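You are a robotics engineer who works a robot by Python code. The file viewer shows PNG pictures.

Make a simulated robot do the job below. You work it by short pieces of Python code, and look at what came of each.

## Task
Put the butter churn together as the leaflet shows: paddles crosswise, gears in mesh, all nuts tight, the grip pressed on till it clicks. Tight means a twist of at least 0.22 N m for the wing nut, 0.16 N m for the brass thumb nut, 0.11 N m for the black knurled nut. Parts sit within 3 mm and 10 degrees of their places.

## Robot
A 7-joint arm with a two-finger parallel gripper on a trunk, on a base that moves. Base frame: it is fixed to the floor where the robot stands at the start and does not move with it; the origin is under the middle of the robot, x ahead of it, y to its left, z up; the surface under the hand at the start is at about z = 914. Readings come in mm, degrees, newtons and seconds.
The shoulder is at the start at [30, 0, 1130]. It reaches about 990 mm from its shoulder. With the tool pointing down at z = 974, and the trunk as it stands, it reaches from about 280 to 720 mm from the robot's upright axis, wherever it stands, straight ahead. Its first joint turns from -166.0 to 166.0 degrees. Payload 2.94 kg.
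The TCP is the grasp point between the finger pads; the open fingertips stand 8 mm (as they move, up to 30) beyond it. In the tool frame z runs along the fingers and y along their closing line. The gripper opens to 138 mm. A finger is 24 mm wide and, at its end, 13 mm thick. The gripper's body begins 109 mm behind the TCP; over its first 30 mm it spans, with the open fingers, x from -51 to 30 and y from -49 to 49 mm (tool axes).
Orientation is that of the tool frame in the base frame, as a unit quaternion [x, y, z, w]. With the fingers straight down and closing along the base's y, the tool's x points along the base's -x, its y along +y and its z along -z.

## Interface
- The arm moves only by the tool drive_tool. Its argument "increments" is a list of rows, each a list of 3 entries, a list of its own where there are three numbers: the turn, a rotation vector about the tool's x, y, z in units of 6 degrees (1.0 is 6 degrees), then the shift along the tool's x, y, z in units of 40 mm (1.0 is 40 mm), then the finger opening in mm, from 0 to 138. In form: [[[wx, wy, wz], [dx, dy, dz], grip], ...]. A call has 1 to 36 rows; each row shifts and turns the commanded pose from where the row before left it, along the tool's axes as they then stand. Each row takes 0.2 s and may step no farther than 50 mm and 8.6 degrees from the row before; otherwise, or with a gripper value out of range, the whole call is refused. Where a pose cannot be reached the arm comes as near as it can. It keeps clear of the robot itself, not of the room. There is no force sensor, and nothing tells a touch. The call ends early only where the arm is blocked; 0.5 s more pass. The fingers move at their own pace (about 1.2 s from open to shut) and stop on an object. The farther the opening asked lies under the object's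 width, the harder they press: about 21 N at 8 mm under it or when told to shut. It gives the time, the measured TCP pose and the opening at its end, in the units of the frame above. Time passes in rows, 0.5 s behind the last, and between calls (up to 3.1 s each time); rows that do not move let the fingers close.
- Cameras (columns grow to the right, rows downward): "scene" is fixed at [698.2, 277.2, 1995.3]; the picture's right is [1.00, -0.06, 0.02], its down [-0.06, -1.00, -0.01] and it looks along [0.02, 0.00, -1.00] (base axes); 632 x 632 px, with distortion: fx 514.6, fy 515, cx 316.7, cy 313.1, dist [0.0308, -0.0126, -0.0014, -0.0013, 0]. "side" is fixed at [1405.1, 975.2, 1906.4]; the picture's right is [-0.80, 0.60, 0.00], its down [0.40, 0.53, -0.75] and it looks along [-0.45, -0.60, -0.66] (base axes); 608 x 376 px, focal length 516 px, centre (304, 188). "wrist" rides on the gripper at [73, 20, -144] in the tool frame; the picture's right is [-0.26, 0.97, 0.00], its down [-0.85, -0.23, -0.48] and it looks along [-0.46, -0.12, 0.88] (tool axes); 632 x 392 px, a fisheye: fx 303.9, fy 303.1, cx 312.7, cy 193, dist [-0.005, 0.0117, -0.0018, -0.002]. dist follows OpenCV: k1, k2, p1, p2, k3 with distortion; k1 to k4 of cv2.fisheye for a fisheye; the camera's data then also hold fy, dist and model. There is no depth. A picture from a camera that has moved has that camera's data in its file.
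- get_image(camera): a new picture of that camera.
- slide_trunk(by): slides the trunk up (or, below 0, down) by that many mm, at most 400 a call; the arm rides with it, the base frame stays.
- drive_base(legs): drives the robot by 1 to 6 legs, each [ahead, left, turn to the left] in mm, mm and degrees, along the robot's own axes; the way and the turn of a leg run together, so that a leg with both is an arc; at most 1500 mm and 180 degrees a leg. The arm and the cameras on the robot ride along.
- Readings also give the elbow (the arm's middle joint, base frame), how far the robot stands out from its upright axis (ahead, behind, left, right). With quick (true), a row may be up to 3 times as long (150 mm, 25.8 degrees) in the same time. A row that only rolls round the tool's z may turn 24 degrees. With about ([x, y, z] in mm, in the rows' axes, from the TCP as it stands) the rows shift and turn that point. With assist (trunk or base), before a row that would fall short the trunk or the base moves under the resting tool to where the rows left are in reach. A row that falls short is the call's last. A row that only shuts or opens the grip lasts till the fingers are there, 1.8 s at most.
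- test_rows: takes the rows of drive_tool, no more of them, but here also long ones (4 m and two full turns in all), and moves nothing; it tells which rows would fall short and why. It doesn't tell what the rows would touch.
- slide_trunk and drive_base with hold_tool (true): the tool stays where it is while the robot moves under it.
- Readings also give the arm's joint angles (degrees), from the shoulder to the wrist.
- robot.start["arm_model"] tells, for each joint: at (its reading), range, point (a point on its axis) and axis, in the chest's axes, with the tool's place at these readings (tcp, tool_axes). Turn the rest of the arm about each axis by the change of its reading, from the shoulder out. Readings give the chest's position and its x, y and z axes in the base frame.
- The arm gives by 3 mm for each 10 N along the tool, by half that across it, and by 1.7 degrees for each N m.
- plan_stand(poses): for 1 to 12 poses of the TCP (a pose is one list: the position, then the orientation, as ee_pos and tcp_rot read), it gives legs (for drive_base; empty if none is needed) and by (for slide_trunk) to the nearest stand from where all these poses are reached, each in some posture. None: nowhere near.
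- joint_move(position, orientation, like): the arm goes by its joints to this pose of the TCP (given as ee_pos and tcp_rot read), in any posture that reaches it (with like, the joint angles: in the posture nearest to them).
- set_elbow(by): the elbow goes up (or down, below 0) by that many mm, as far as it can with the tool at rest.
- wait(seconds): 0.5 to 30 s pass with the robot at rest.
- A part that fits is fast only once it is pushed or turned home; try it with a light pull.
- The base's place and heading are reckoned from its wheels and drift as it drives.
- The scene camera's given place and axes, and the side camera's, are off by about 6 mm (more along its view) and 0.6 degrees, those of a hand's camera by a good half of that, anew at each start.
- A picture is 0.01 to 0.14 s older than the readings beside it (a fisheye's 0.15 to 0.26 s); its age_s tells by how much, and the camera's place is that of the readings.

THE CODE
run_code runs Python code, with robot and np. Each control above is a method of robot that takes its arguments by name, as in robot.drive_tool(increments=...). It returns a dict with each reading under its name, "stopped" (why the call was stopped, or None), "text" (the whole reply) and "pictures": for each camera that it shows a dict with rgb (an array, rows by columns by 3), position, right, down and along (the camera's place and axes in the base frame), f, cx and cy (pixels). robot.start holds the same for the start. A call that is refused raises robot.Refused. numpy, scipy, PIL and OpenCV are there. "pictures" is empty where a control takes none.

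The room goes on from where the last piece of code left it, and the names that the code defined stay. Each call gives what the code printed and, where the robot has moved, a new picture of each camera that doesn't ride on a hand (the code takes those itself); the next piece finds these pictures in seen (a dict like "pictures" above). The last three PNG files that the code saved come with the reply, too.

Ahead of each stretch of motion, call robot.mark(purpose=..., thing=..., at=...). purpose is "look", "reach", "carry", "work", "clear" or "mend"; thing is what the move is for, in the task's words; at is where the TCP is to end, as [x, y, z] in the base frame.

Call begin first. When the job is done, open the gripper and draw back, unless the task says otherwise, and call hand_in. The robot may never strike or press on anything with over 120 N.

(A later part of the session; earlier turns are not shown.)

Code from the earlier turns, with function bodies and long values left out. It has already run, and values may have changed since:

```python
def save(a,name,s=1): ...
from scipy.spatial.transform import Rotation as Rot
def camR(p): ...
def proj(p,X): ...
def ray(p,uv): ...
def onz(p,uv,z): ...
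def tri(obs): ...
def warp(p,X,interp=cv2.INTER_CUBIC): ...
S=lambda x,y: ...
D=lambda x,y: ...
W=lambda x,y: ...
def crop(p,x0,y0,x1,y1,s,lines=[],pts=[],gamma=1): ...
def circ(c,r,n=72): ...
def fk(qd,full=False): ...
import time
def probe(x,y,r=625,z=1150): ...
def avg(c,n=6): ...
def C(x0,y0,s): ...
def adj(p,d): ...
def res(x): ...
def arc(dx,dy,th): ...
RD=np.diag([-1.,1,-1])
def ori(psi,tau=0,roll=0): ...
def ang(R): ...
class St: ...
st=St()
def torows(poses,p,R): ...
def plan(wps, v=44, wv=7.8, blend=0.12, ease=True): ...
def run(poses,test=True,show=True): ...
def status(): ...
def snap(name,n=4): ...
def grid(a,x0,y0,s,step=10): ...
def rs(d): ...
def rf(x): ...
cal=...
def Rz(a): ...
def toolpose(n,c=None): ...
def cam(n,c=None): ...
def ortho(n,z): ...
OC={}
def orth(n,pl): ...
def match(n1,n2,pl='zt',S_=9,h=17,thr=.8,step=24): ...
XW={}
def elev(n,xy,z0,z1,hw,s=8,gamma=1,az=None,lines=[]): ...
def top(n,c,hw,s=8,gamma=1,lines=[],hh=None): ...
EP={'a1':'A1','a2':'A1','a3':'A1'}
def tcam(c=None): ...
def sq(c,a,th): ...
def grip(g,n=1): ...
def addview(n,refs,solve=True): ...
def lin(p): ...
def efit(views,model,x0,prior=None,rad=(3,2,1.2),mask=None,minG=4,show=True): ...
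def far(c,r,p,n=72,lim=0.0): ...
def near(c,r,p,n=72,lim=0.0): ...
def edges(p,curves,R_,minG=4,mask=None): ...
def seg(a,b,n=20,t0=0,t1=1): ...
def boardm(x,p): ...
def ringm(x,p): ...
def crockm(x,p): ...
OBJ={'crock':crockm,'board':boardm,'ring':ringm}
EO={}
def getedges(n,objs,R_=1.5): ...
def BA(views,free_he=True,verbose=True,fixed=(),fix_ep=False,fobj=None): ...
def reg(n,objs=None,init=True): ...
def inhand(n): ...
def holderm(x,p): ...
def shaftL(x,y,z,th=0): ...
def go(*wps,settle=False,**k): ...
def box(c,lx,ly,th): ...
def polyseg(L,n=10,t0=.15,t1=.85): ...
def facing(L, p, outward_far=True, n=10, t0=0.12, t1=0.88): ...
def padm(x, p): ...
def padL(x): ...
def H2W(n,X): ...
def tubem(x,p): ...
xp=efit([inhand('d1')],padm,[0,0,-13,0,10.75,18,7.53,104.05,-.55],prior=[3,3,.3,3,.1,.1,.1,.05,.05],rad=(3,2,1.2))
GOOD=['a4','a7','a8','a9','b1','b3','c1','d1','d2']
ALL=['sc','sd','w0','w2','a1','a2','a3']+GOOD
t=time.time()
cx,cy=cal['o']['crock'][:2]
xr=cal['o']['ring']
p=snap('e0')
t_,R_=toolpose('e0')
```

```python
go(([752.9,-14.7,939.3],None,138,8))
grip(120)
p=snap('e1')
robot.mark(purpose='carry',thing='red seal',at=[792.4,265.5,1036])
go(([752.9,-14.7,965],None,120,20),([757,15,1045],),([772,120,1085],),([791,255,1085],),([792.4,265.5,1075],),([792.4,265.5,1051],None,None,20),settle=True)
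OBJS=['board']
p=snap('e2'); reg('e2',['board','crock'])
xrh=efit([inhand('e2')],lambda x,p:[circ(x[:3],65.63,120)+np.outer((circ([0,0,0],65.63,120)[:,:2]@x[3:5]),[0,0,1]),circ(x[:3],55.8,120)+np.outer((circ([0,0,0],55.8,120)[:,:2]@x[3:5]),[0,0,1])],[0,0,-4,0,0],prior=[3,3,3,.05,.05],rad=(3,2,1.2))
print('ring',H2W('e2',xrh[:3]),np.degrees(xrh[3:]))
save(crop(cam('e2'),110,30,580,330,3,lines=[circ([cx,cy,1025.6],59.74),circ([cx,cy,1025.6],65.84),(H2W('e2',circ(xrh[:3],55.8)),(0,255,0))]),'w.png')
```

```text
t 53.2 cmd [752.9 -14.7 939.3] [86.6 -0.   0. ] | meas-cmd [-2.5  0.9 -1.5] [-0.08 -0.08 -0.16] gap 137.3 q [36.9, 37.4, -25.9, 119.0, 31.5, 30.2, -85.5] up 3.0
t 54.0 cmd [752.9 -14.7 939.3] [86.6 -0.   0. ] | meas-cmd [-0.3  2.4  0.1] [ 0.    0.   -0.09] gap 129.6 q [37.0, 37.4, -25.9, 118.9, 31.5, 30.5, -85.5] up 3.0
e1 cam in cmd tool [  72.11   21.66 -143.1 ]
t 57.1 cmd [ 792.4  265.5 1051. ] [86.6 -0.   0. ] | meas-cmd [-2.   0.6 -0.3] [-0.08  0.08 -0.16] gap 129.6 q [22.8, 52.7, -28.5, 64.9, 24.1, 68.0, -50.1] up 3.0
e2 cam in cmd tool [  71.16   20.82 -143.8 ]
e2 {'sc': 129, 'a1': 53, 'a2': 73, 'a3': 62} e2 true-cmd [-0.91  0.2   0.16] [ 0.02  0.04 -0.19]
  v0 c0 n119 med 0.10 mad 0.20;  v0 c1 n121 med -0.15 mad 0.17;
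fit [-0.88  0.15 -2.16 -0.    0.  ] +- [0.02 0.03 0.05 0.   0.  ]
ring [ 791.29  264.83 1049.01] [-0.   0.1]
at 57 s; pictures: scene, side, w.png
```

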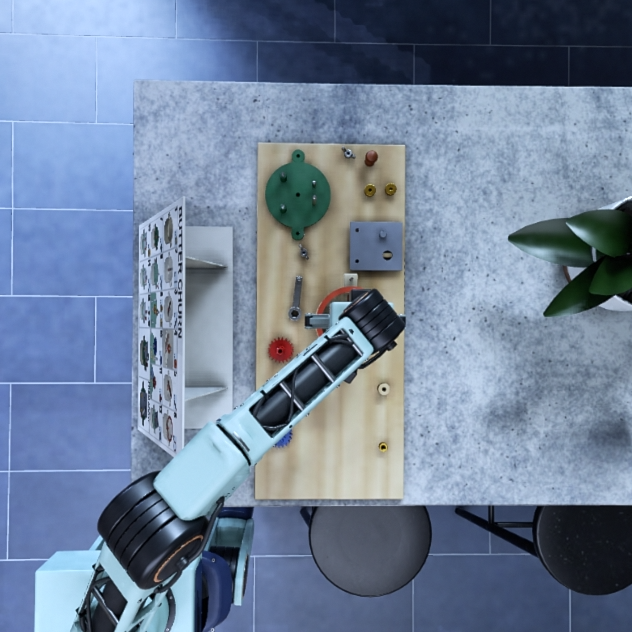

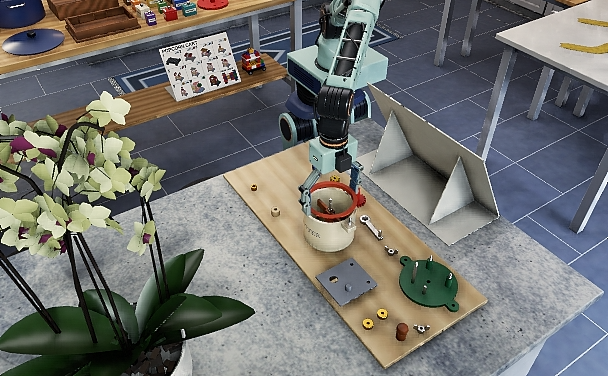

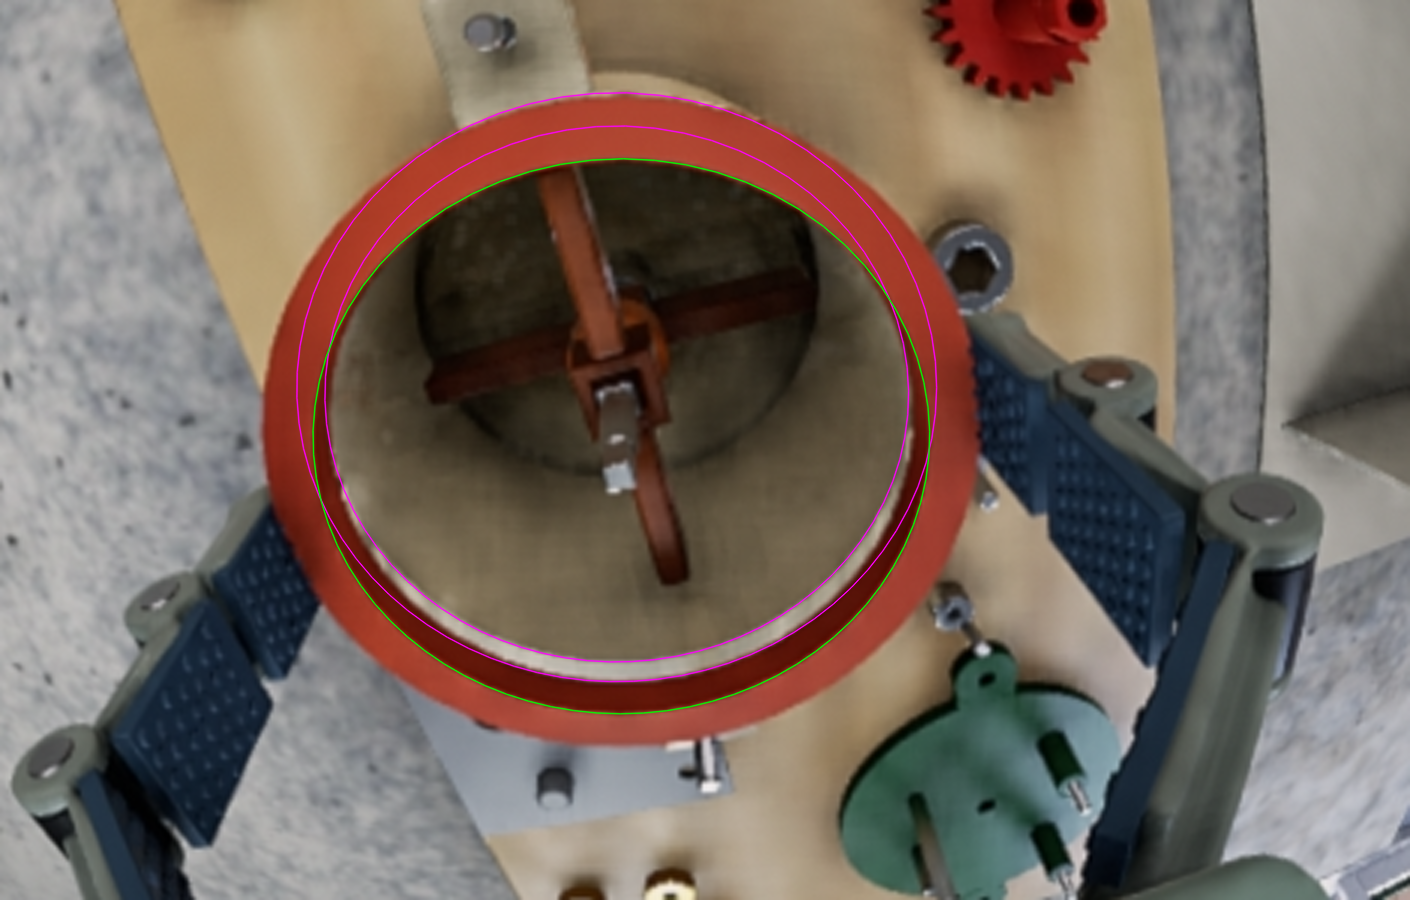

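```python
def tipL(g,z): return [np.array([[12,s*(g/2+.5),-z],[-12,s*(g/2+.5),-z],[-12,s*(g/2+.5),-z+30]]) for s in(1,-1)]
save(np.vstack([np.hstack([crop(inhand(n),415,120,485,200,8,gamma=.6,lines=tipL(g,z)),crop(inhand(n),165,180,235,260,8,gamma=.6,lines=tipL(g,z))]) for n,g,z in[('e0',138,8),('e2',129.8,12)]]),'w.png')
save(np.hstack([crop(inhand(n),275,130,355,190,7,gamma=.6,lines=tipL(g,30)) for n,g in[('a7',7.9),('d1',18),('c1',24)]]),'w2.png')
```

```text
at 57 s; pictures: w.png, w2.png
```

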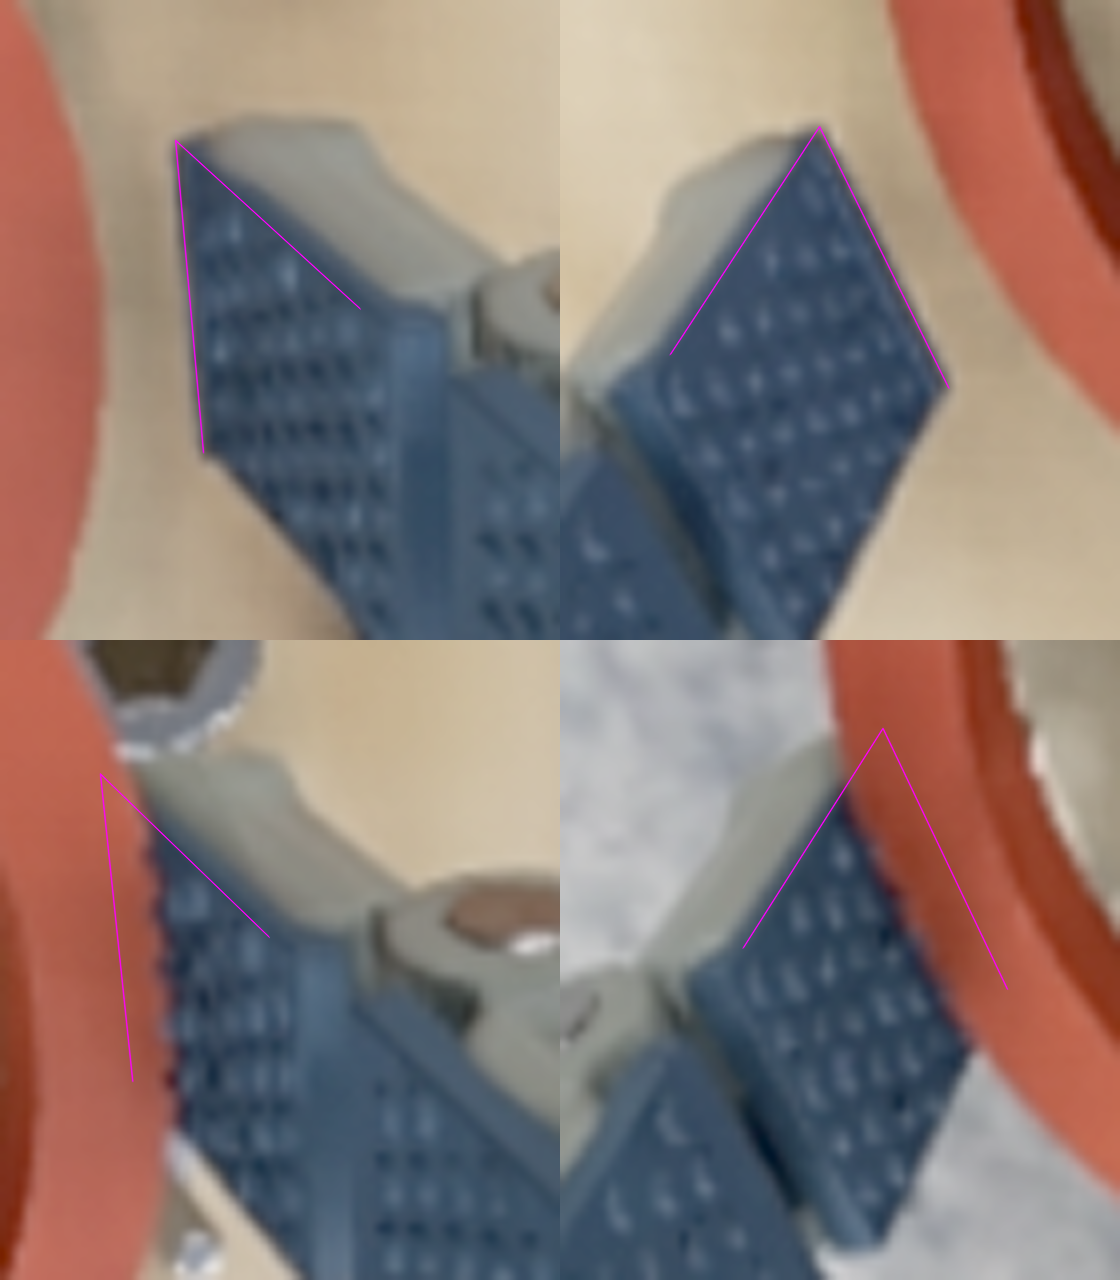

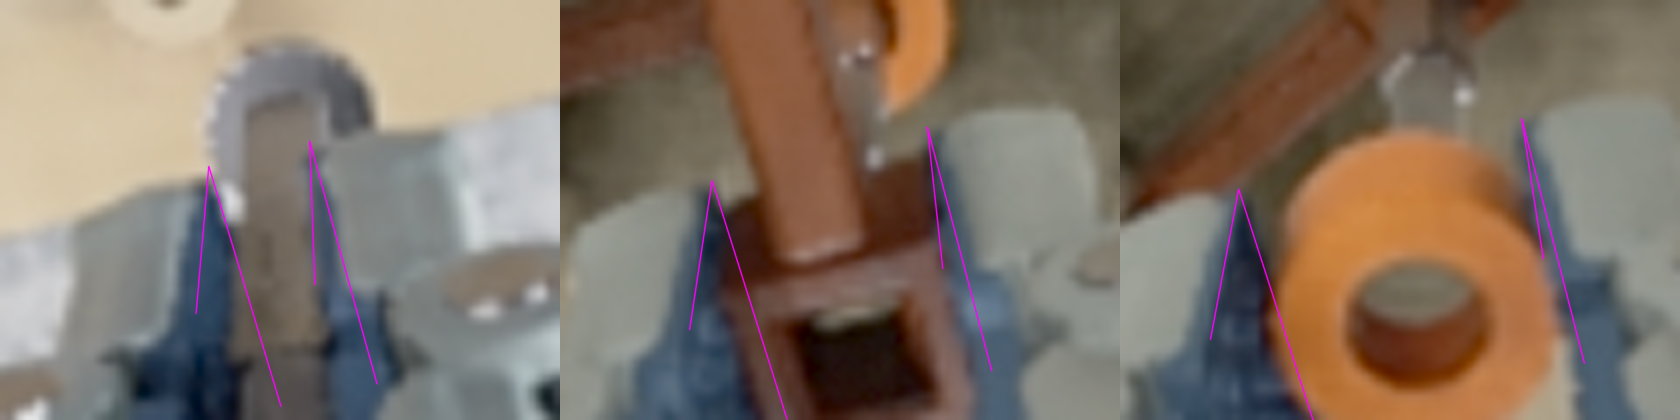

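```python
go(([793.5,266.1,1044],None,None,8),([793.5,266.1,1037],None,None,5),settle=True)
robot.mark(purpose='clear',thing='red seal',at=[793.5,266.1,1037])
grip(138)
st.last=robot.wait(seconds=.5)
p=snap('e3'); reg('e3',['board'])
def tring(x,p): return [circ(x[:3],r_,120)+np.outer((circ([0,0,0],r_,120)[:,:2]@x[3:5]),[0,0,1]) for r_ in(65.63,55.8)]
xr1=efit(['e3'],tring,[cx,cy,1028.6,0,0],prior=[3,3,3,.05,.05],rad=(4,3,2,1.2)); print(np.degrees(xr1[3:]))
save(crop(cam('e3'),80,0,580,330,3,lines=[(l,(0,255,0)) for l in tring(xr1,0)]),'w.png')
```

```text
t 58.4 cmd [ 793.5  266.1 1037. ] [86.6 -0.   0. ] | meas-cmd [-1.6 -0.5  1.4] [ 0.01  0.49 -0.09] gap 129.6 q [22.6, 54.1, -29.4, 64.8, 25.9, 67.5, -51.2] up 3.0
t 59.1 cmd [ 793.5  266.1 1037. ] [86.6 -0.   0. ] | meas-cmd [-0.6  1.5 -1.7] [ 0.08  0.08 -0.16] gap 138.2 q [22.3, 54.0, -29.5, 65.5, 25.8, 66.7, -51.1] up 3.0
e3 cam in cmd tool [  72.79   21.32 -143.2 ]
e3 {'sc': 121, 'a1': 45, 'a2': 72, 'a3': 60} e3 true-cmd [-0.67  0.07 -0.61] [ 0.06 -0.06 -0.17]
  v0 c0 n113 med 0.08 mad 0.18;  v0 c1 n121 med -0.07 mad 0.15;
fit [ 792.85  265.37 1029.19   -0.     -0.  ] +- [0.03 0.02 0.05 0.   0.  ]
[-0.09 -0.12]
at 60 s; pictures: scene, side, w.png
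```

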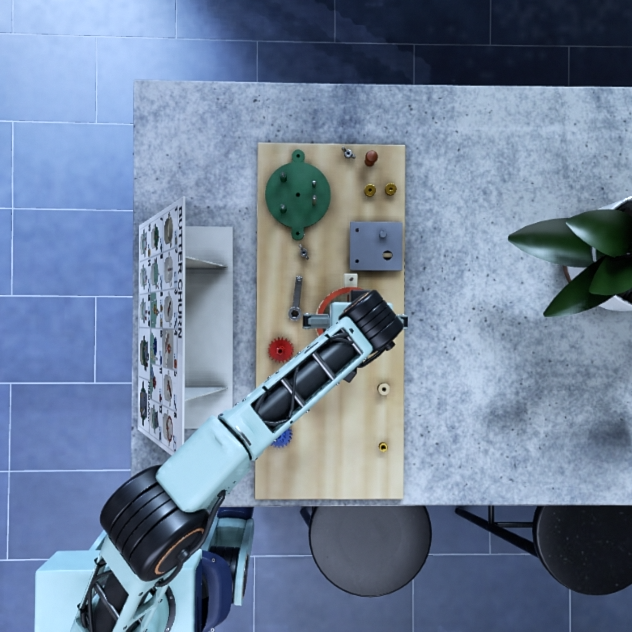

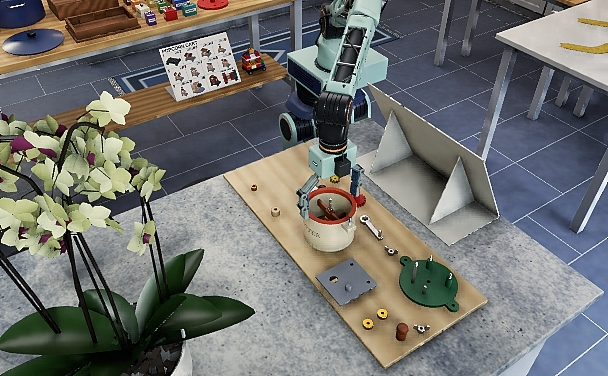

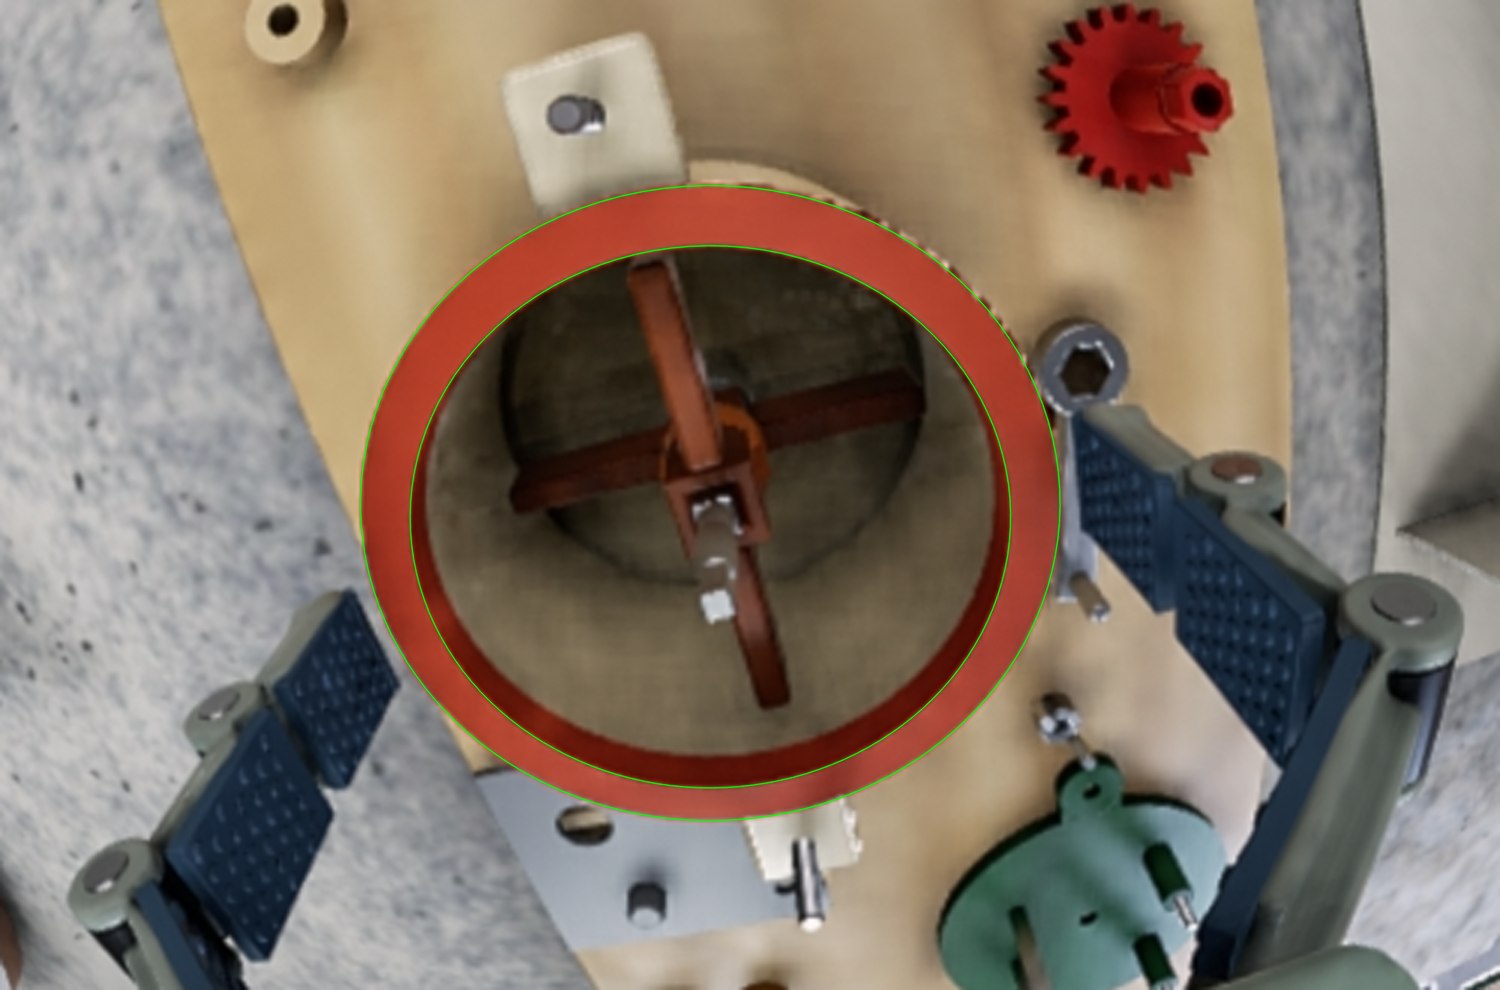

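```python
cal['o']['ring']=np.array([xr1[0],xr1[1],xr1[2],65.63,55.8])
for k_ in [k_ for k_ in EO if k_[1]=='ring']: EO.pop(k_)
def lidm(x,p):
    # x y ztop th R holeoff holer centre-r
    c=x[:3]; Q=Rz(x[3]); L,s=far(c,x[4],p,120,-.1); a=(L-c)@Q; s=s&(np.abs(a[:,0])>16)
    return [(L,s),circ(c+Q@[0,x[5],0],x[6],20),circ(c+Q@[0,-x[5],0],x[6],20),circ(c,x[7],20)]
xl=efit(['sc','sd','c1','c2','e3','a1','a2','b1'],lidm,[706.5,532,934,-3.4,66,80,4,4.3],rad=(3,2,1.2))
save(np.vstack([np.hstack([top(n,xl[:3],80,3.6,hh=105,gamma=.7,lines=[l[0] if isinstance(l,tuple) else l for l in lidm(xl,cam(n))]) for n in ns]) for ns in(['sc','sd','c1'],['c2','e3','b1'])]),'w.png')
sR=np.array([cx,cy,0])+Rz(-3.4)@[0,-80,0]; sL=np.array([cx,cy,0])+Rz(-3.4)@[0,80,0]
save(np.vstack([np.hstack([elev(n,s_,1015,1062,12,11,gamma=1.3) for n in ns]) for s_,ns in((sR,['a2','a8','a9','b1','c1','b3']),(sL,['a2','a7','a8','b1','e3','b3']))]),'w2.png')
```

```text
v0 c0 n56 med 0.07 mad 0.08;  v0 c1 n21 med -0.03 mad 0.09;  v0 c2 n21 med -0.18 mad 0.18;  v0 c3 n21 med 0.06 mad 0.07;  v1 c0 n49 med -0.06 mad 0.07;  v1 c1 n21 med 0.04 mad 0.15;  v1 c2 n21 med -0.04 mad 0.19;  v1 c3 n21 med -0.16 mad 0.17;  v2 c0 n50 med 0.01 mad 0.13;  v2 c1 n21 med -0.03 mad 0.07;  v2 c2 n21 med 0.06 mad 0.07;  v2 c3 n21 med 0.05 mad 0.17;  v3 c0 n47 med 0.05 mad 0.18;  v3 c1 n21 med 0.17 mad 0.17;  v3 c2 n21 med -0.04 mad 0.09;  v3 c3 n21 med 0.05 mad 0.09;  v4 c0 n40 med -0.11 mad 0.29;  v4 c1 n21 med 0.08 mad 0.20;  v4 c2 n21 med -0.04 mad 0.17;  v4 c3 n21 med -0.05 mad 0.20;  v5 c0 n47 med 0.06 mad 0.17;  v5 c1 n21 med 0.20 mad 0.20;  v5 c2 n21 med -0.06 mad 0.29;  v5 c3 n21 med -0.05 mad 0.08;  v6 c0 n51 med -0.05 mad 0.09;  v6 c1 n21 med 0.10 mad 0.17;  v6 c2 n21 med -0.18 mad 0.31;  v6 c3 n21 med 0.08 mad 0.18;  v7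 c0 n25 med -0.05 mad 0.09;
fit [706.07 533.   933.55  -3.51  67.88  80.01   3.68   4.33] +- [0.04 0.09 0.07 0.06 0.05 0.09 0.06 0.08]
at 60 s; pictures: w.png, w2.png
```

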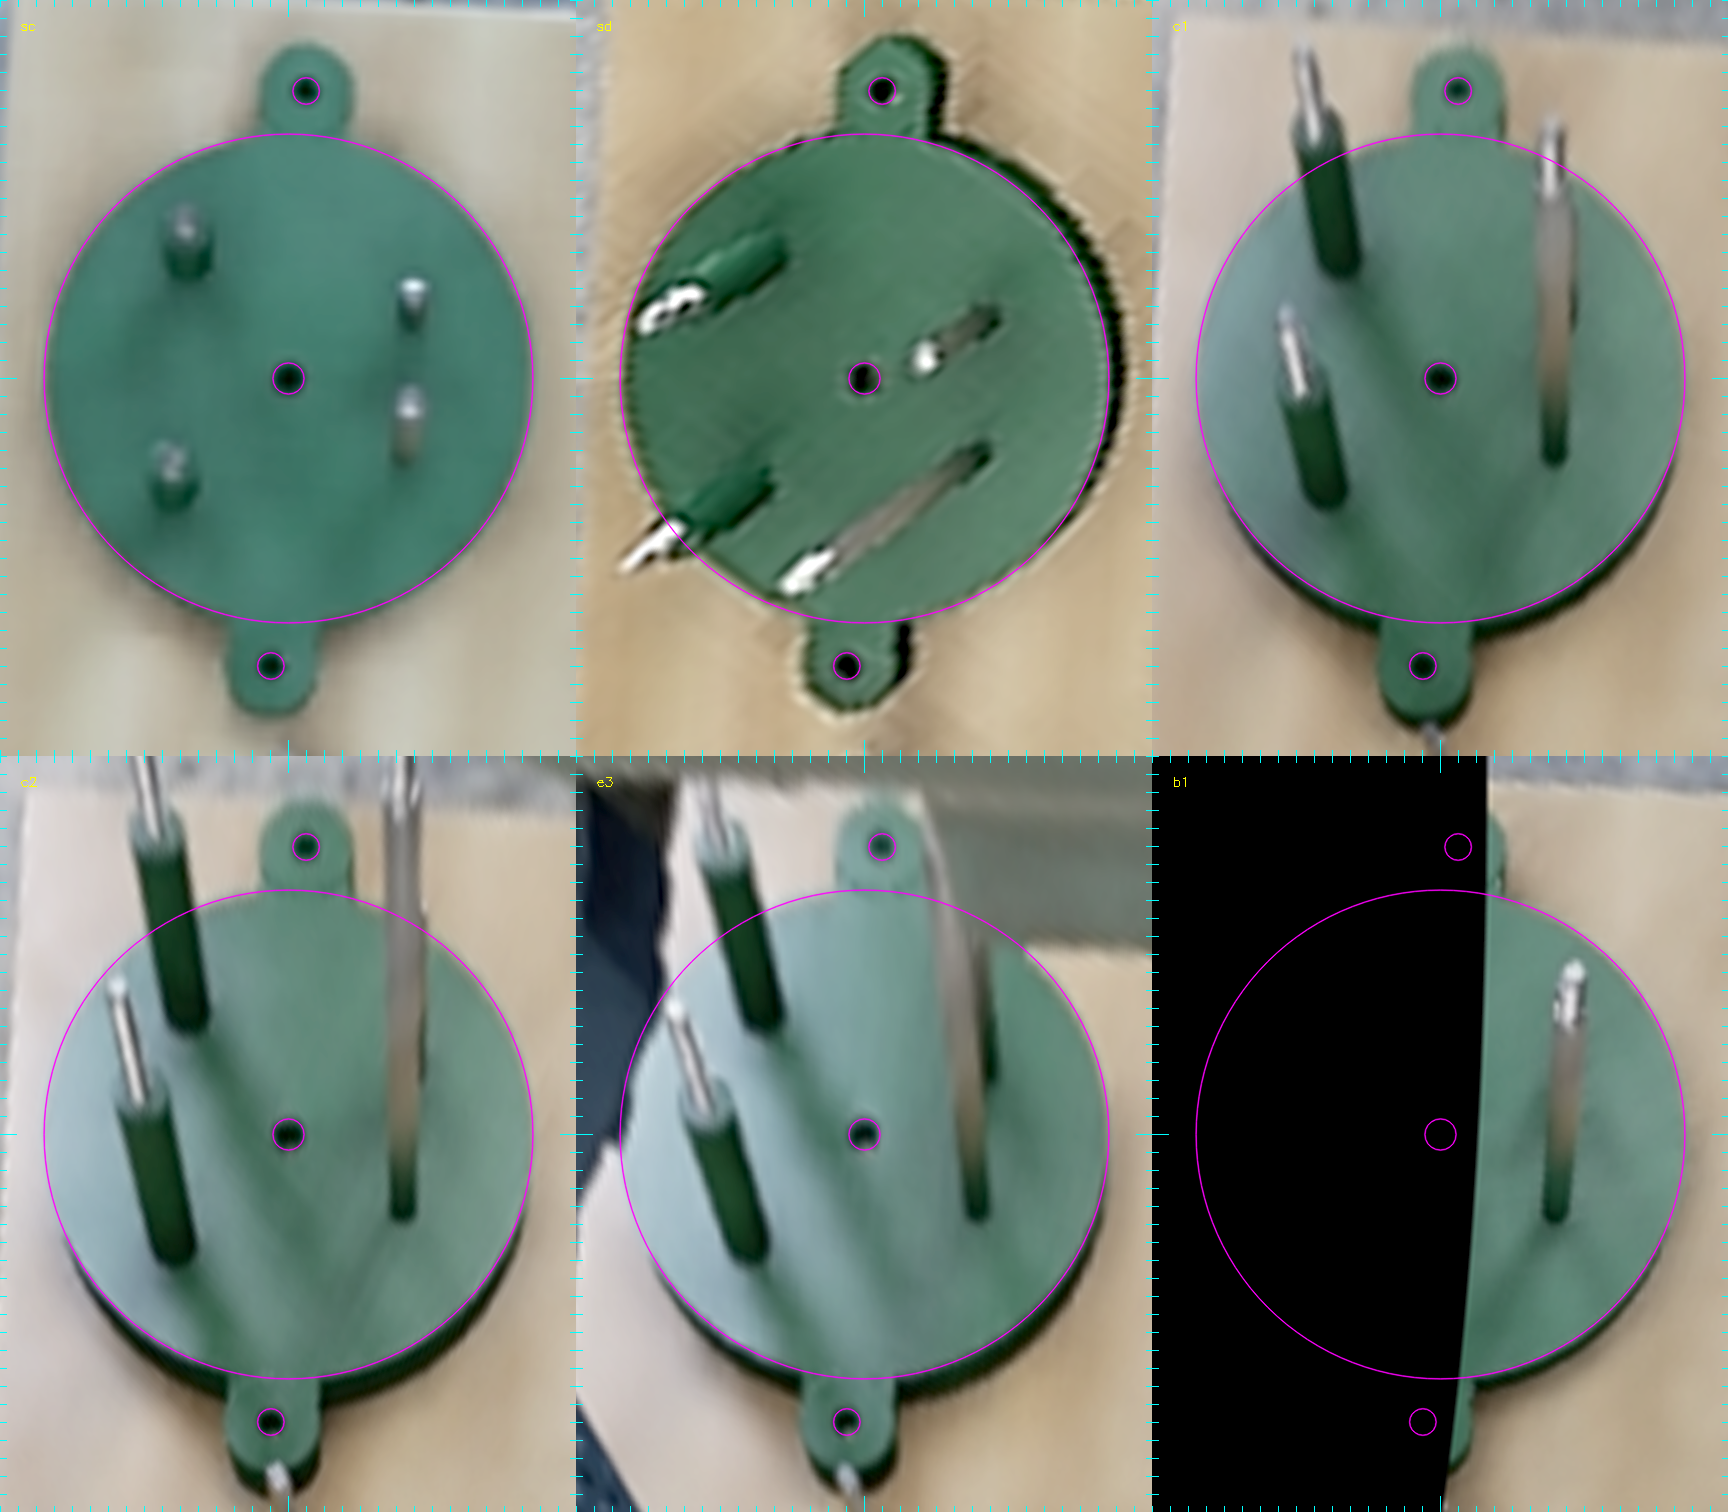

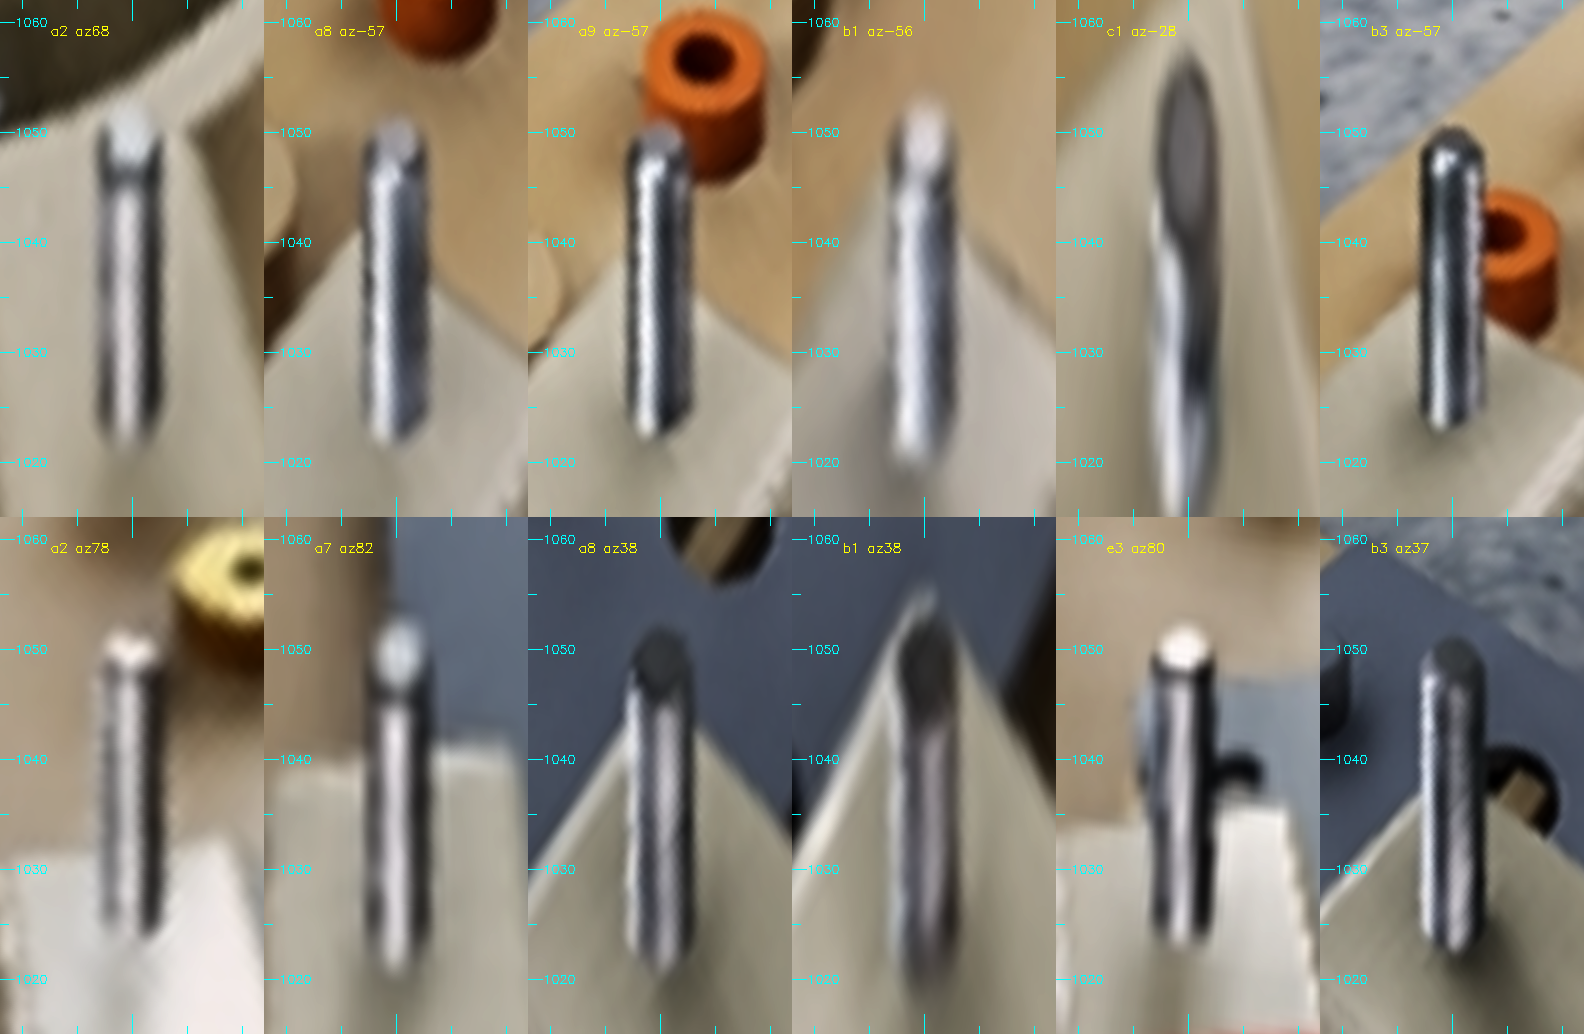

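```python
def sil(c,r,z0,z1,p,n=14):
    d=np.array(c[:2])-p['position'][:2]; D_=np.linalg.norm(d); d/=D_; t=np.array([d[1],-d[0]]); a=r/D_; out=[]
    for s in(1,-1):
        q_=np.array(c[:2])+r*(s*t*np.sqrt(1-a*a)-d*a); out.append(seg([*q_,z0],[*q_,z1],n))
    return out
QL=Rz(-3.45); cl=xl[:3].copy()
PIN={}
for nm,c0,r_,z0,z1,vs in[('tall',(32,-18.5),4,938,985,['sd','c1','a1','a2','a8','b1','e3','a9']),('short',(33,18),4,938,955,['sd','a1','sc']),('postL',(-30,32),6,937,955,['sd','c1','c2','e2','e3','a1','a2']),('postR',(-30,-32),6,937,955,['sd','c1','c2','e2','e3','a1','a2','d1'])]:
    c=cl+QL@[*c0,0]
    import io,contextlib
    with contextlib.redirect_stdout(io.StringIO()) as f_: x=efit(vs,lambda x,p:sil(x[:2],x[2],z0,z1,p),[c[0],c[1],r_],prior=[3,3,.5],rad=(2.5,1.5,1.2))
    PIN[nm]=(QL.T@(np.r_[x[:2],0]-cl))[:2]; print(nm,f_.getvalue().split('fit')[-1].strip(),'local',PIN[nm])
save(np.hstack([elev(n,cl+QL@[*PIN[nm],0],920,1012,12,10,gamma=.8) for nm,n in[('tall','a8'),('tall','a9'),('tall','c2'),('short','sd'),('postL','e3'),('postR','e3'),('postR','d2')]]),'w2.png')
```

```text
tall [737.85 511.38   3.94] +- [0.03 0.2  0.03] local [ 33.03 -19.67]
short [738.75 549.39   3.21] +- [0.25 0.52 0.17] local [31.63 18.33]
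postL [677.96 566.51   6.88] +- [0.07 0.28 0.05] local [-30.08  31.76]
postR [674.23 502.4    6.86] +- [0.07 0.26 0.04] local [-29.94 -32.46]
at 60 s; pictures: w2.png
```

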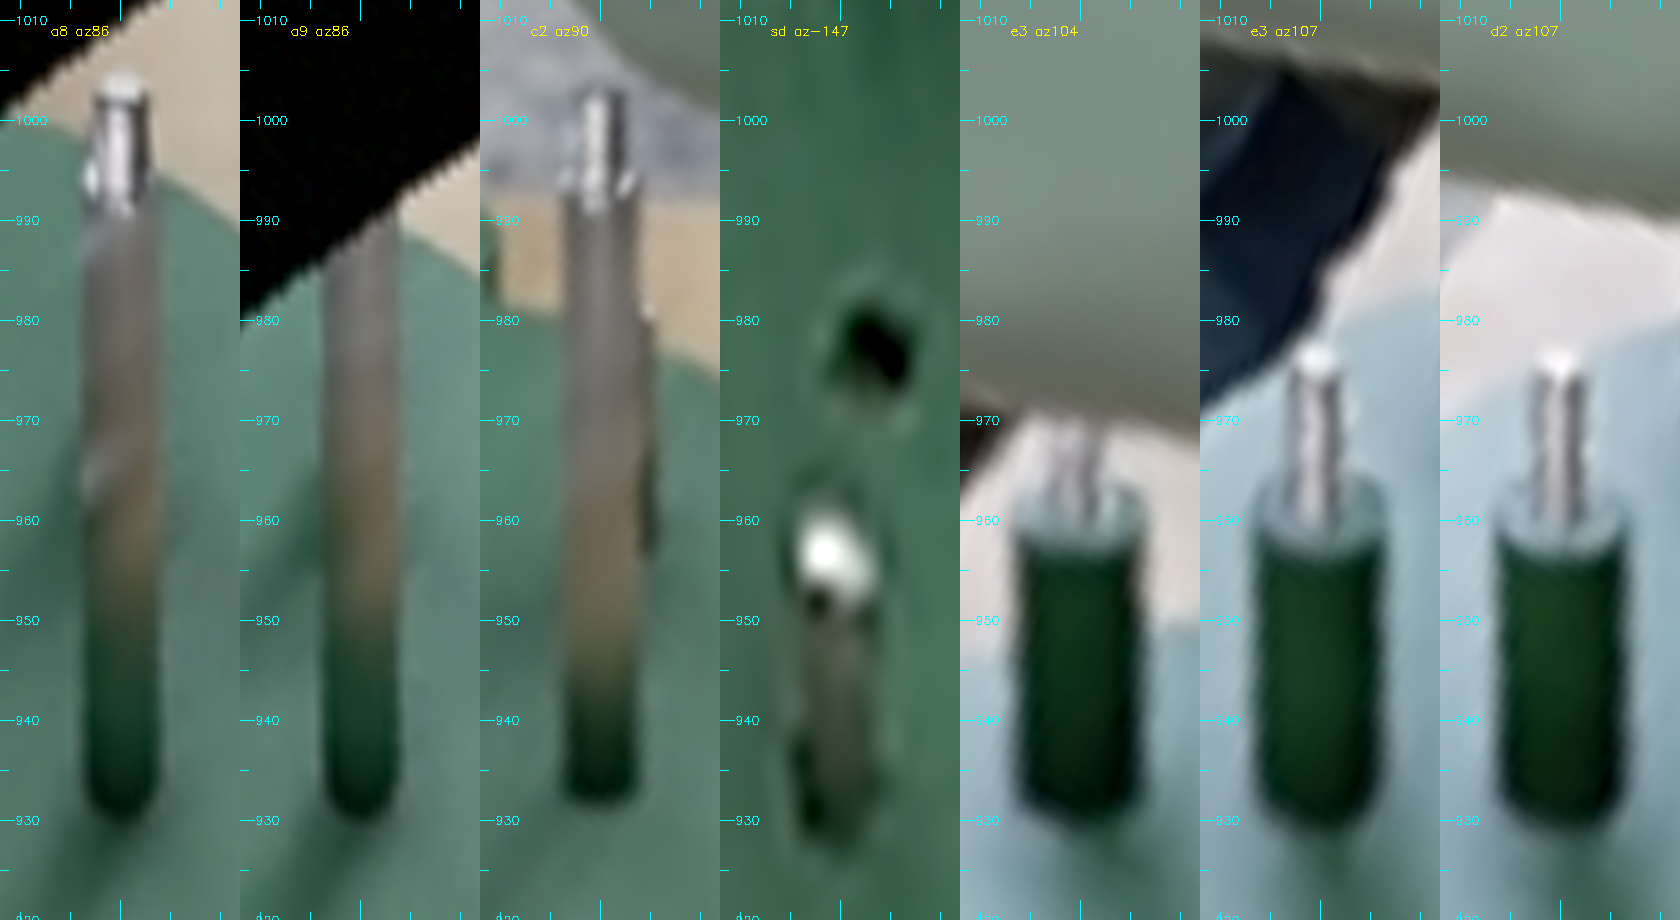

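```python
PIN['tall']=np.array([33,-19.5]); PIN['postL']=np.array([-30,32.]); PIN['postR']=np.array([-30,-32.]); PIN['short']=np.array([32.3,18.5])
def armpts(q_=None,r=None):
    r=r or st.last; q_=r['joint angles'] if q_ is None else q_
    p,R,pts,ax=fk(q_,True); Z=np.array(r['chest axes']).T; o=np.array(r['chest position'])
    return (pts@Z.T+o),Z@p+o
def clear(q_=None):
    pts,t_=armpts(q_); E=seg(XW['lTR'],XW['lTL'],60); out=[]
    for a,b in[(2,3),(3,4),(4,5),(5,6)]:
        L=seg(pts[a],pts[b],30); out.append(np.linalg.norm(L[:,None]-E[None],axis=-1).min())
    return np.round(out)
Rl=ori(47.3,30); gl=np.array([706.8,540.1,954.5])-10*Rl[:,2]; print(gl)
robot.mark(purpose='reach',thing='lid',at=gl.round(1).tolist())
go(([793.5,266.1,1080],None,138),([775,320,1098],ori(73,10),110),([735,440,1085],ori(56,25),110),(gl+[0,0,60],Rl,110),(gl+[0,0,40],Rl,110,25),settle=True)
print('clearance of link axes from the leaflet top',clear(),st.last['elbow'])
OBJ['lid']=lidm; cal['o']['lid']=xl.copy()
p=snap('f0'); reg('f0',['board','lid'])
save(p['rgb'],'w.png',2)
```

```text
[703.41 536.43 963.16]
t 62.3 cmd [ 703.41  536.43 1003.16] [47.3 30.  -0. ] | meas-cmd [-1.01  2.27  0.04] [-0.27  0.42 -0.08] gap 110.1 q [3.2, 73.5, -40.9, 41.3, 33.8, 45.5, 13.5] up 3.0
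clearance of link axes from the leaflet top [137. 127.  95. 103.] [444.1, 140.6, 1306.2]
f0 cam in cmd tool [  72.82   20.57 -144.86]
f0 {'sc': 53, 'a1': 14, 'a2': 0, 'a3': 15} f0 true-cmd [ 0.72 -0.72  0.21] [-0.22  0.17 -0.34]
at 62 s; pictures: scene, side, w.png
```

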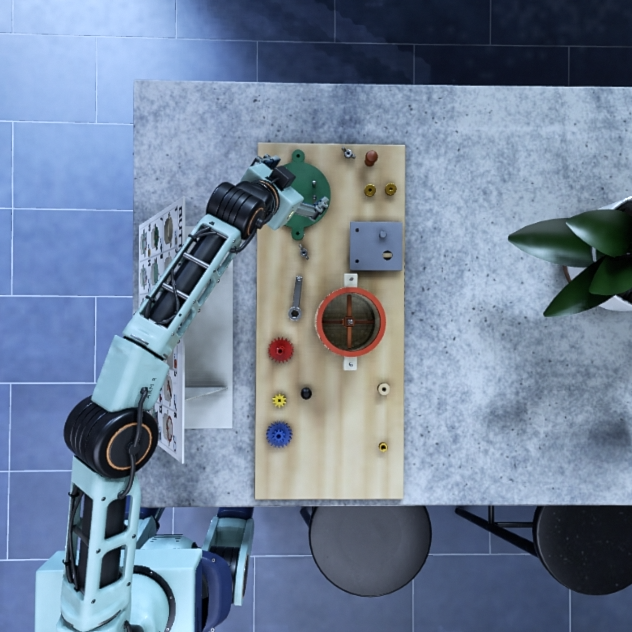

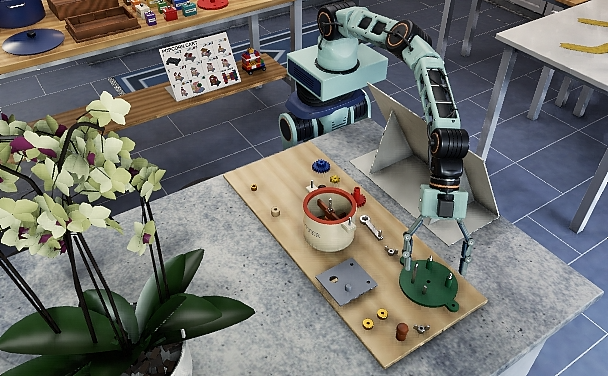

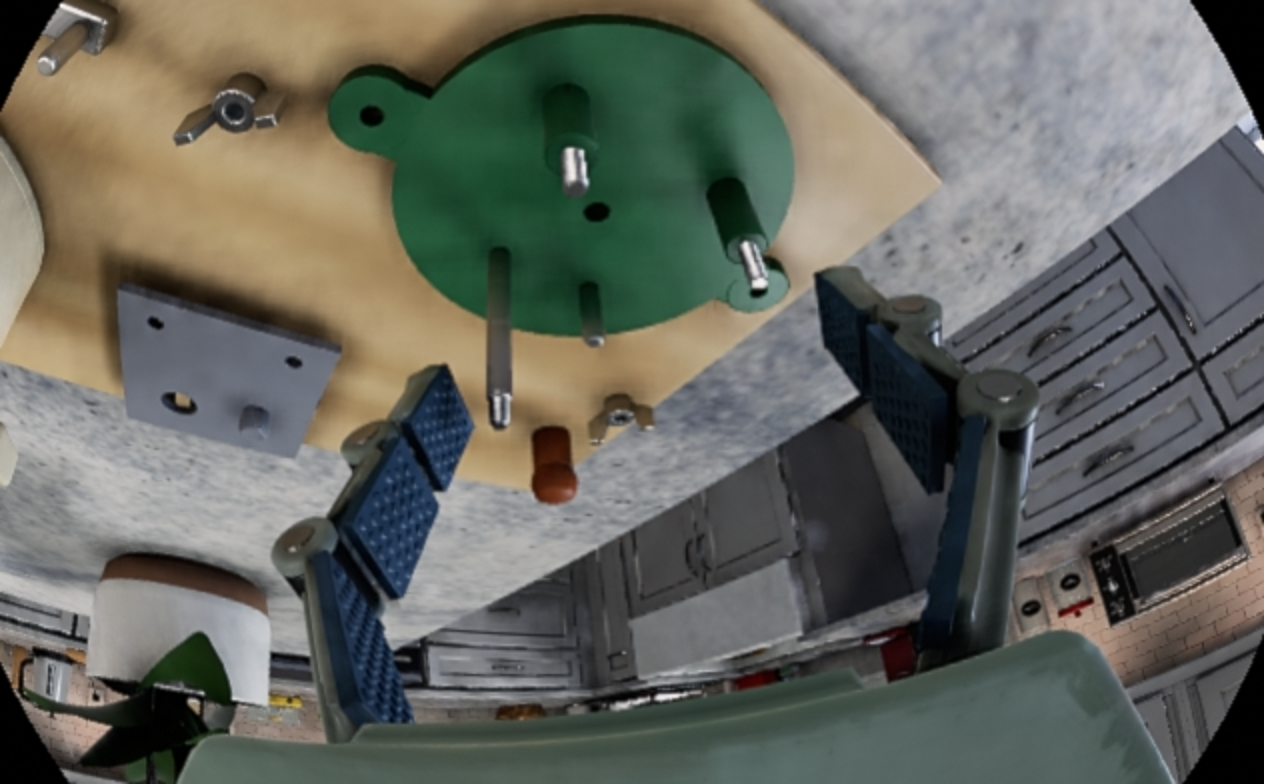

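```python
def ik(p,R,q0=None,r=None,steps=1):
    r=r or st.last; q_=np.array(r['joint angles'] if q0 is None else q0,float); Z=np.array(r['chest axes']).T; o=np.array(r['chest position'])
    pt=Z.T@(np.array(p)-o); Rt_=Z.T@R
    for it in range(200):
        a,B,pts,ax=fk(q_,True); e=np.r_[pt-a,300*Rot.from_matrix(Rt_@B.T).as_rotvec()]
        if np.linalg.norm(e)<.05: break
        J=np.vstack([np.cross(ax,a-pts).T,300*ax.T]); e=e*min(1,15/np.linalg.norm(e))
        q_+=np.degrees(J.T@np.linalg.solve(J@J.T+4*np.eye(6),e))
    return q_
qq=ik(gl,Rl); print(qq,clear(qq))
PH={'tall':(4,4,55),'short':(4,4,20),'postL':(7,3,23),'postR':(7,3,23)}
for nm,vs in[('tall',['f0','sd','c1','a8','b1','e3','a9']),('short',['f0','sd','a1']),('postL',['f0','sd','c1','c2','e2','e3']),('postR',['f0','sd','c1','c2','e2','e3','d1'])]:
    c=cl+QL@[*PIN[nm],0]; r_,z0,z1=PH[nm]
    with contextlib.redirect_stdout(io.StringIO()) as f_: x=efit(vs,lambda x,p:sil(x[:2],x[2],cl[2]+z0,cl[2]+z1,p),[c[0],c[1],r_],prior=[3,3,.5],rad=(2.5,1.5,1.2))
    print(nm,f_.getvalue().split('fit')[-1].strip(),'local',(QL.T@(np.r_[x[:2],0]-cl))[:2])
def lidL(c,Q):
    L=[circ([0,0,0],68),circ([0,80,0],3.7),circ([0,-80,0],3.7),circ([0,0,0],4.3),circ([0,-80,0],13),circ([0,80,0],13)]
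    for nm,r_,h in[('tall',4,60),('short',4,25),('postL',7,27),('postR',7,27)]: L+=[circ([*PIN[nm],0],r_,24),circ([*PIN[nm],h],r_,24)]
    L+=[circ([*PIN[nm],h],2.2,16) for nm,h in[('tall',70),('postL',43),('postR',43)]]
    return [l@Q.T+c for l in L]
save(crop(cam('f0'),150,0,410,230,6,gamma=.65,lines=lidL(cl,QL)),'w.png')
```

```text
[  3.13  76.27 -40.02  42.42  34.51  41.46  13.09] [126. 102.  66.  90.]
tall [737.93 512.07   3.94] +- [0.03 0.04 0.02] local [ 33.07 -18.97]
short [739.33 549.38   3.85] +- [0.37 0.27 0.05] local [32.21 18.35]
postL [677.96 566.46   6.87] +- [0.04 0.08 0.03] local [-30.07  31.71]
postR [674.17 502.57   6.76] +- [0.04 0.05 0.03] local [-30.   -32.29]
at 62 s; pictures: w.png
```

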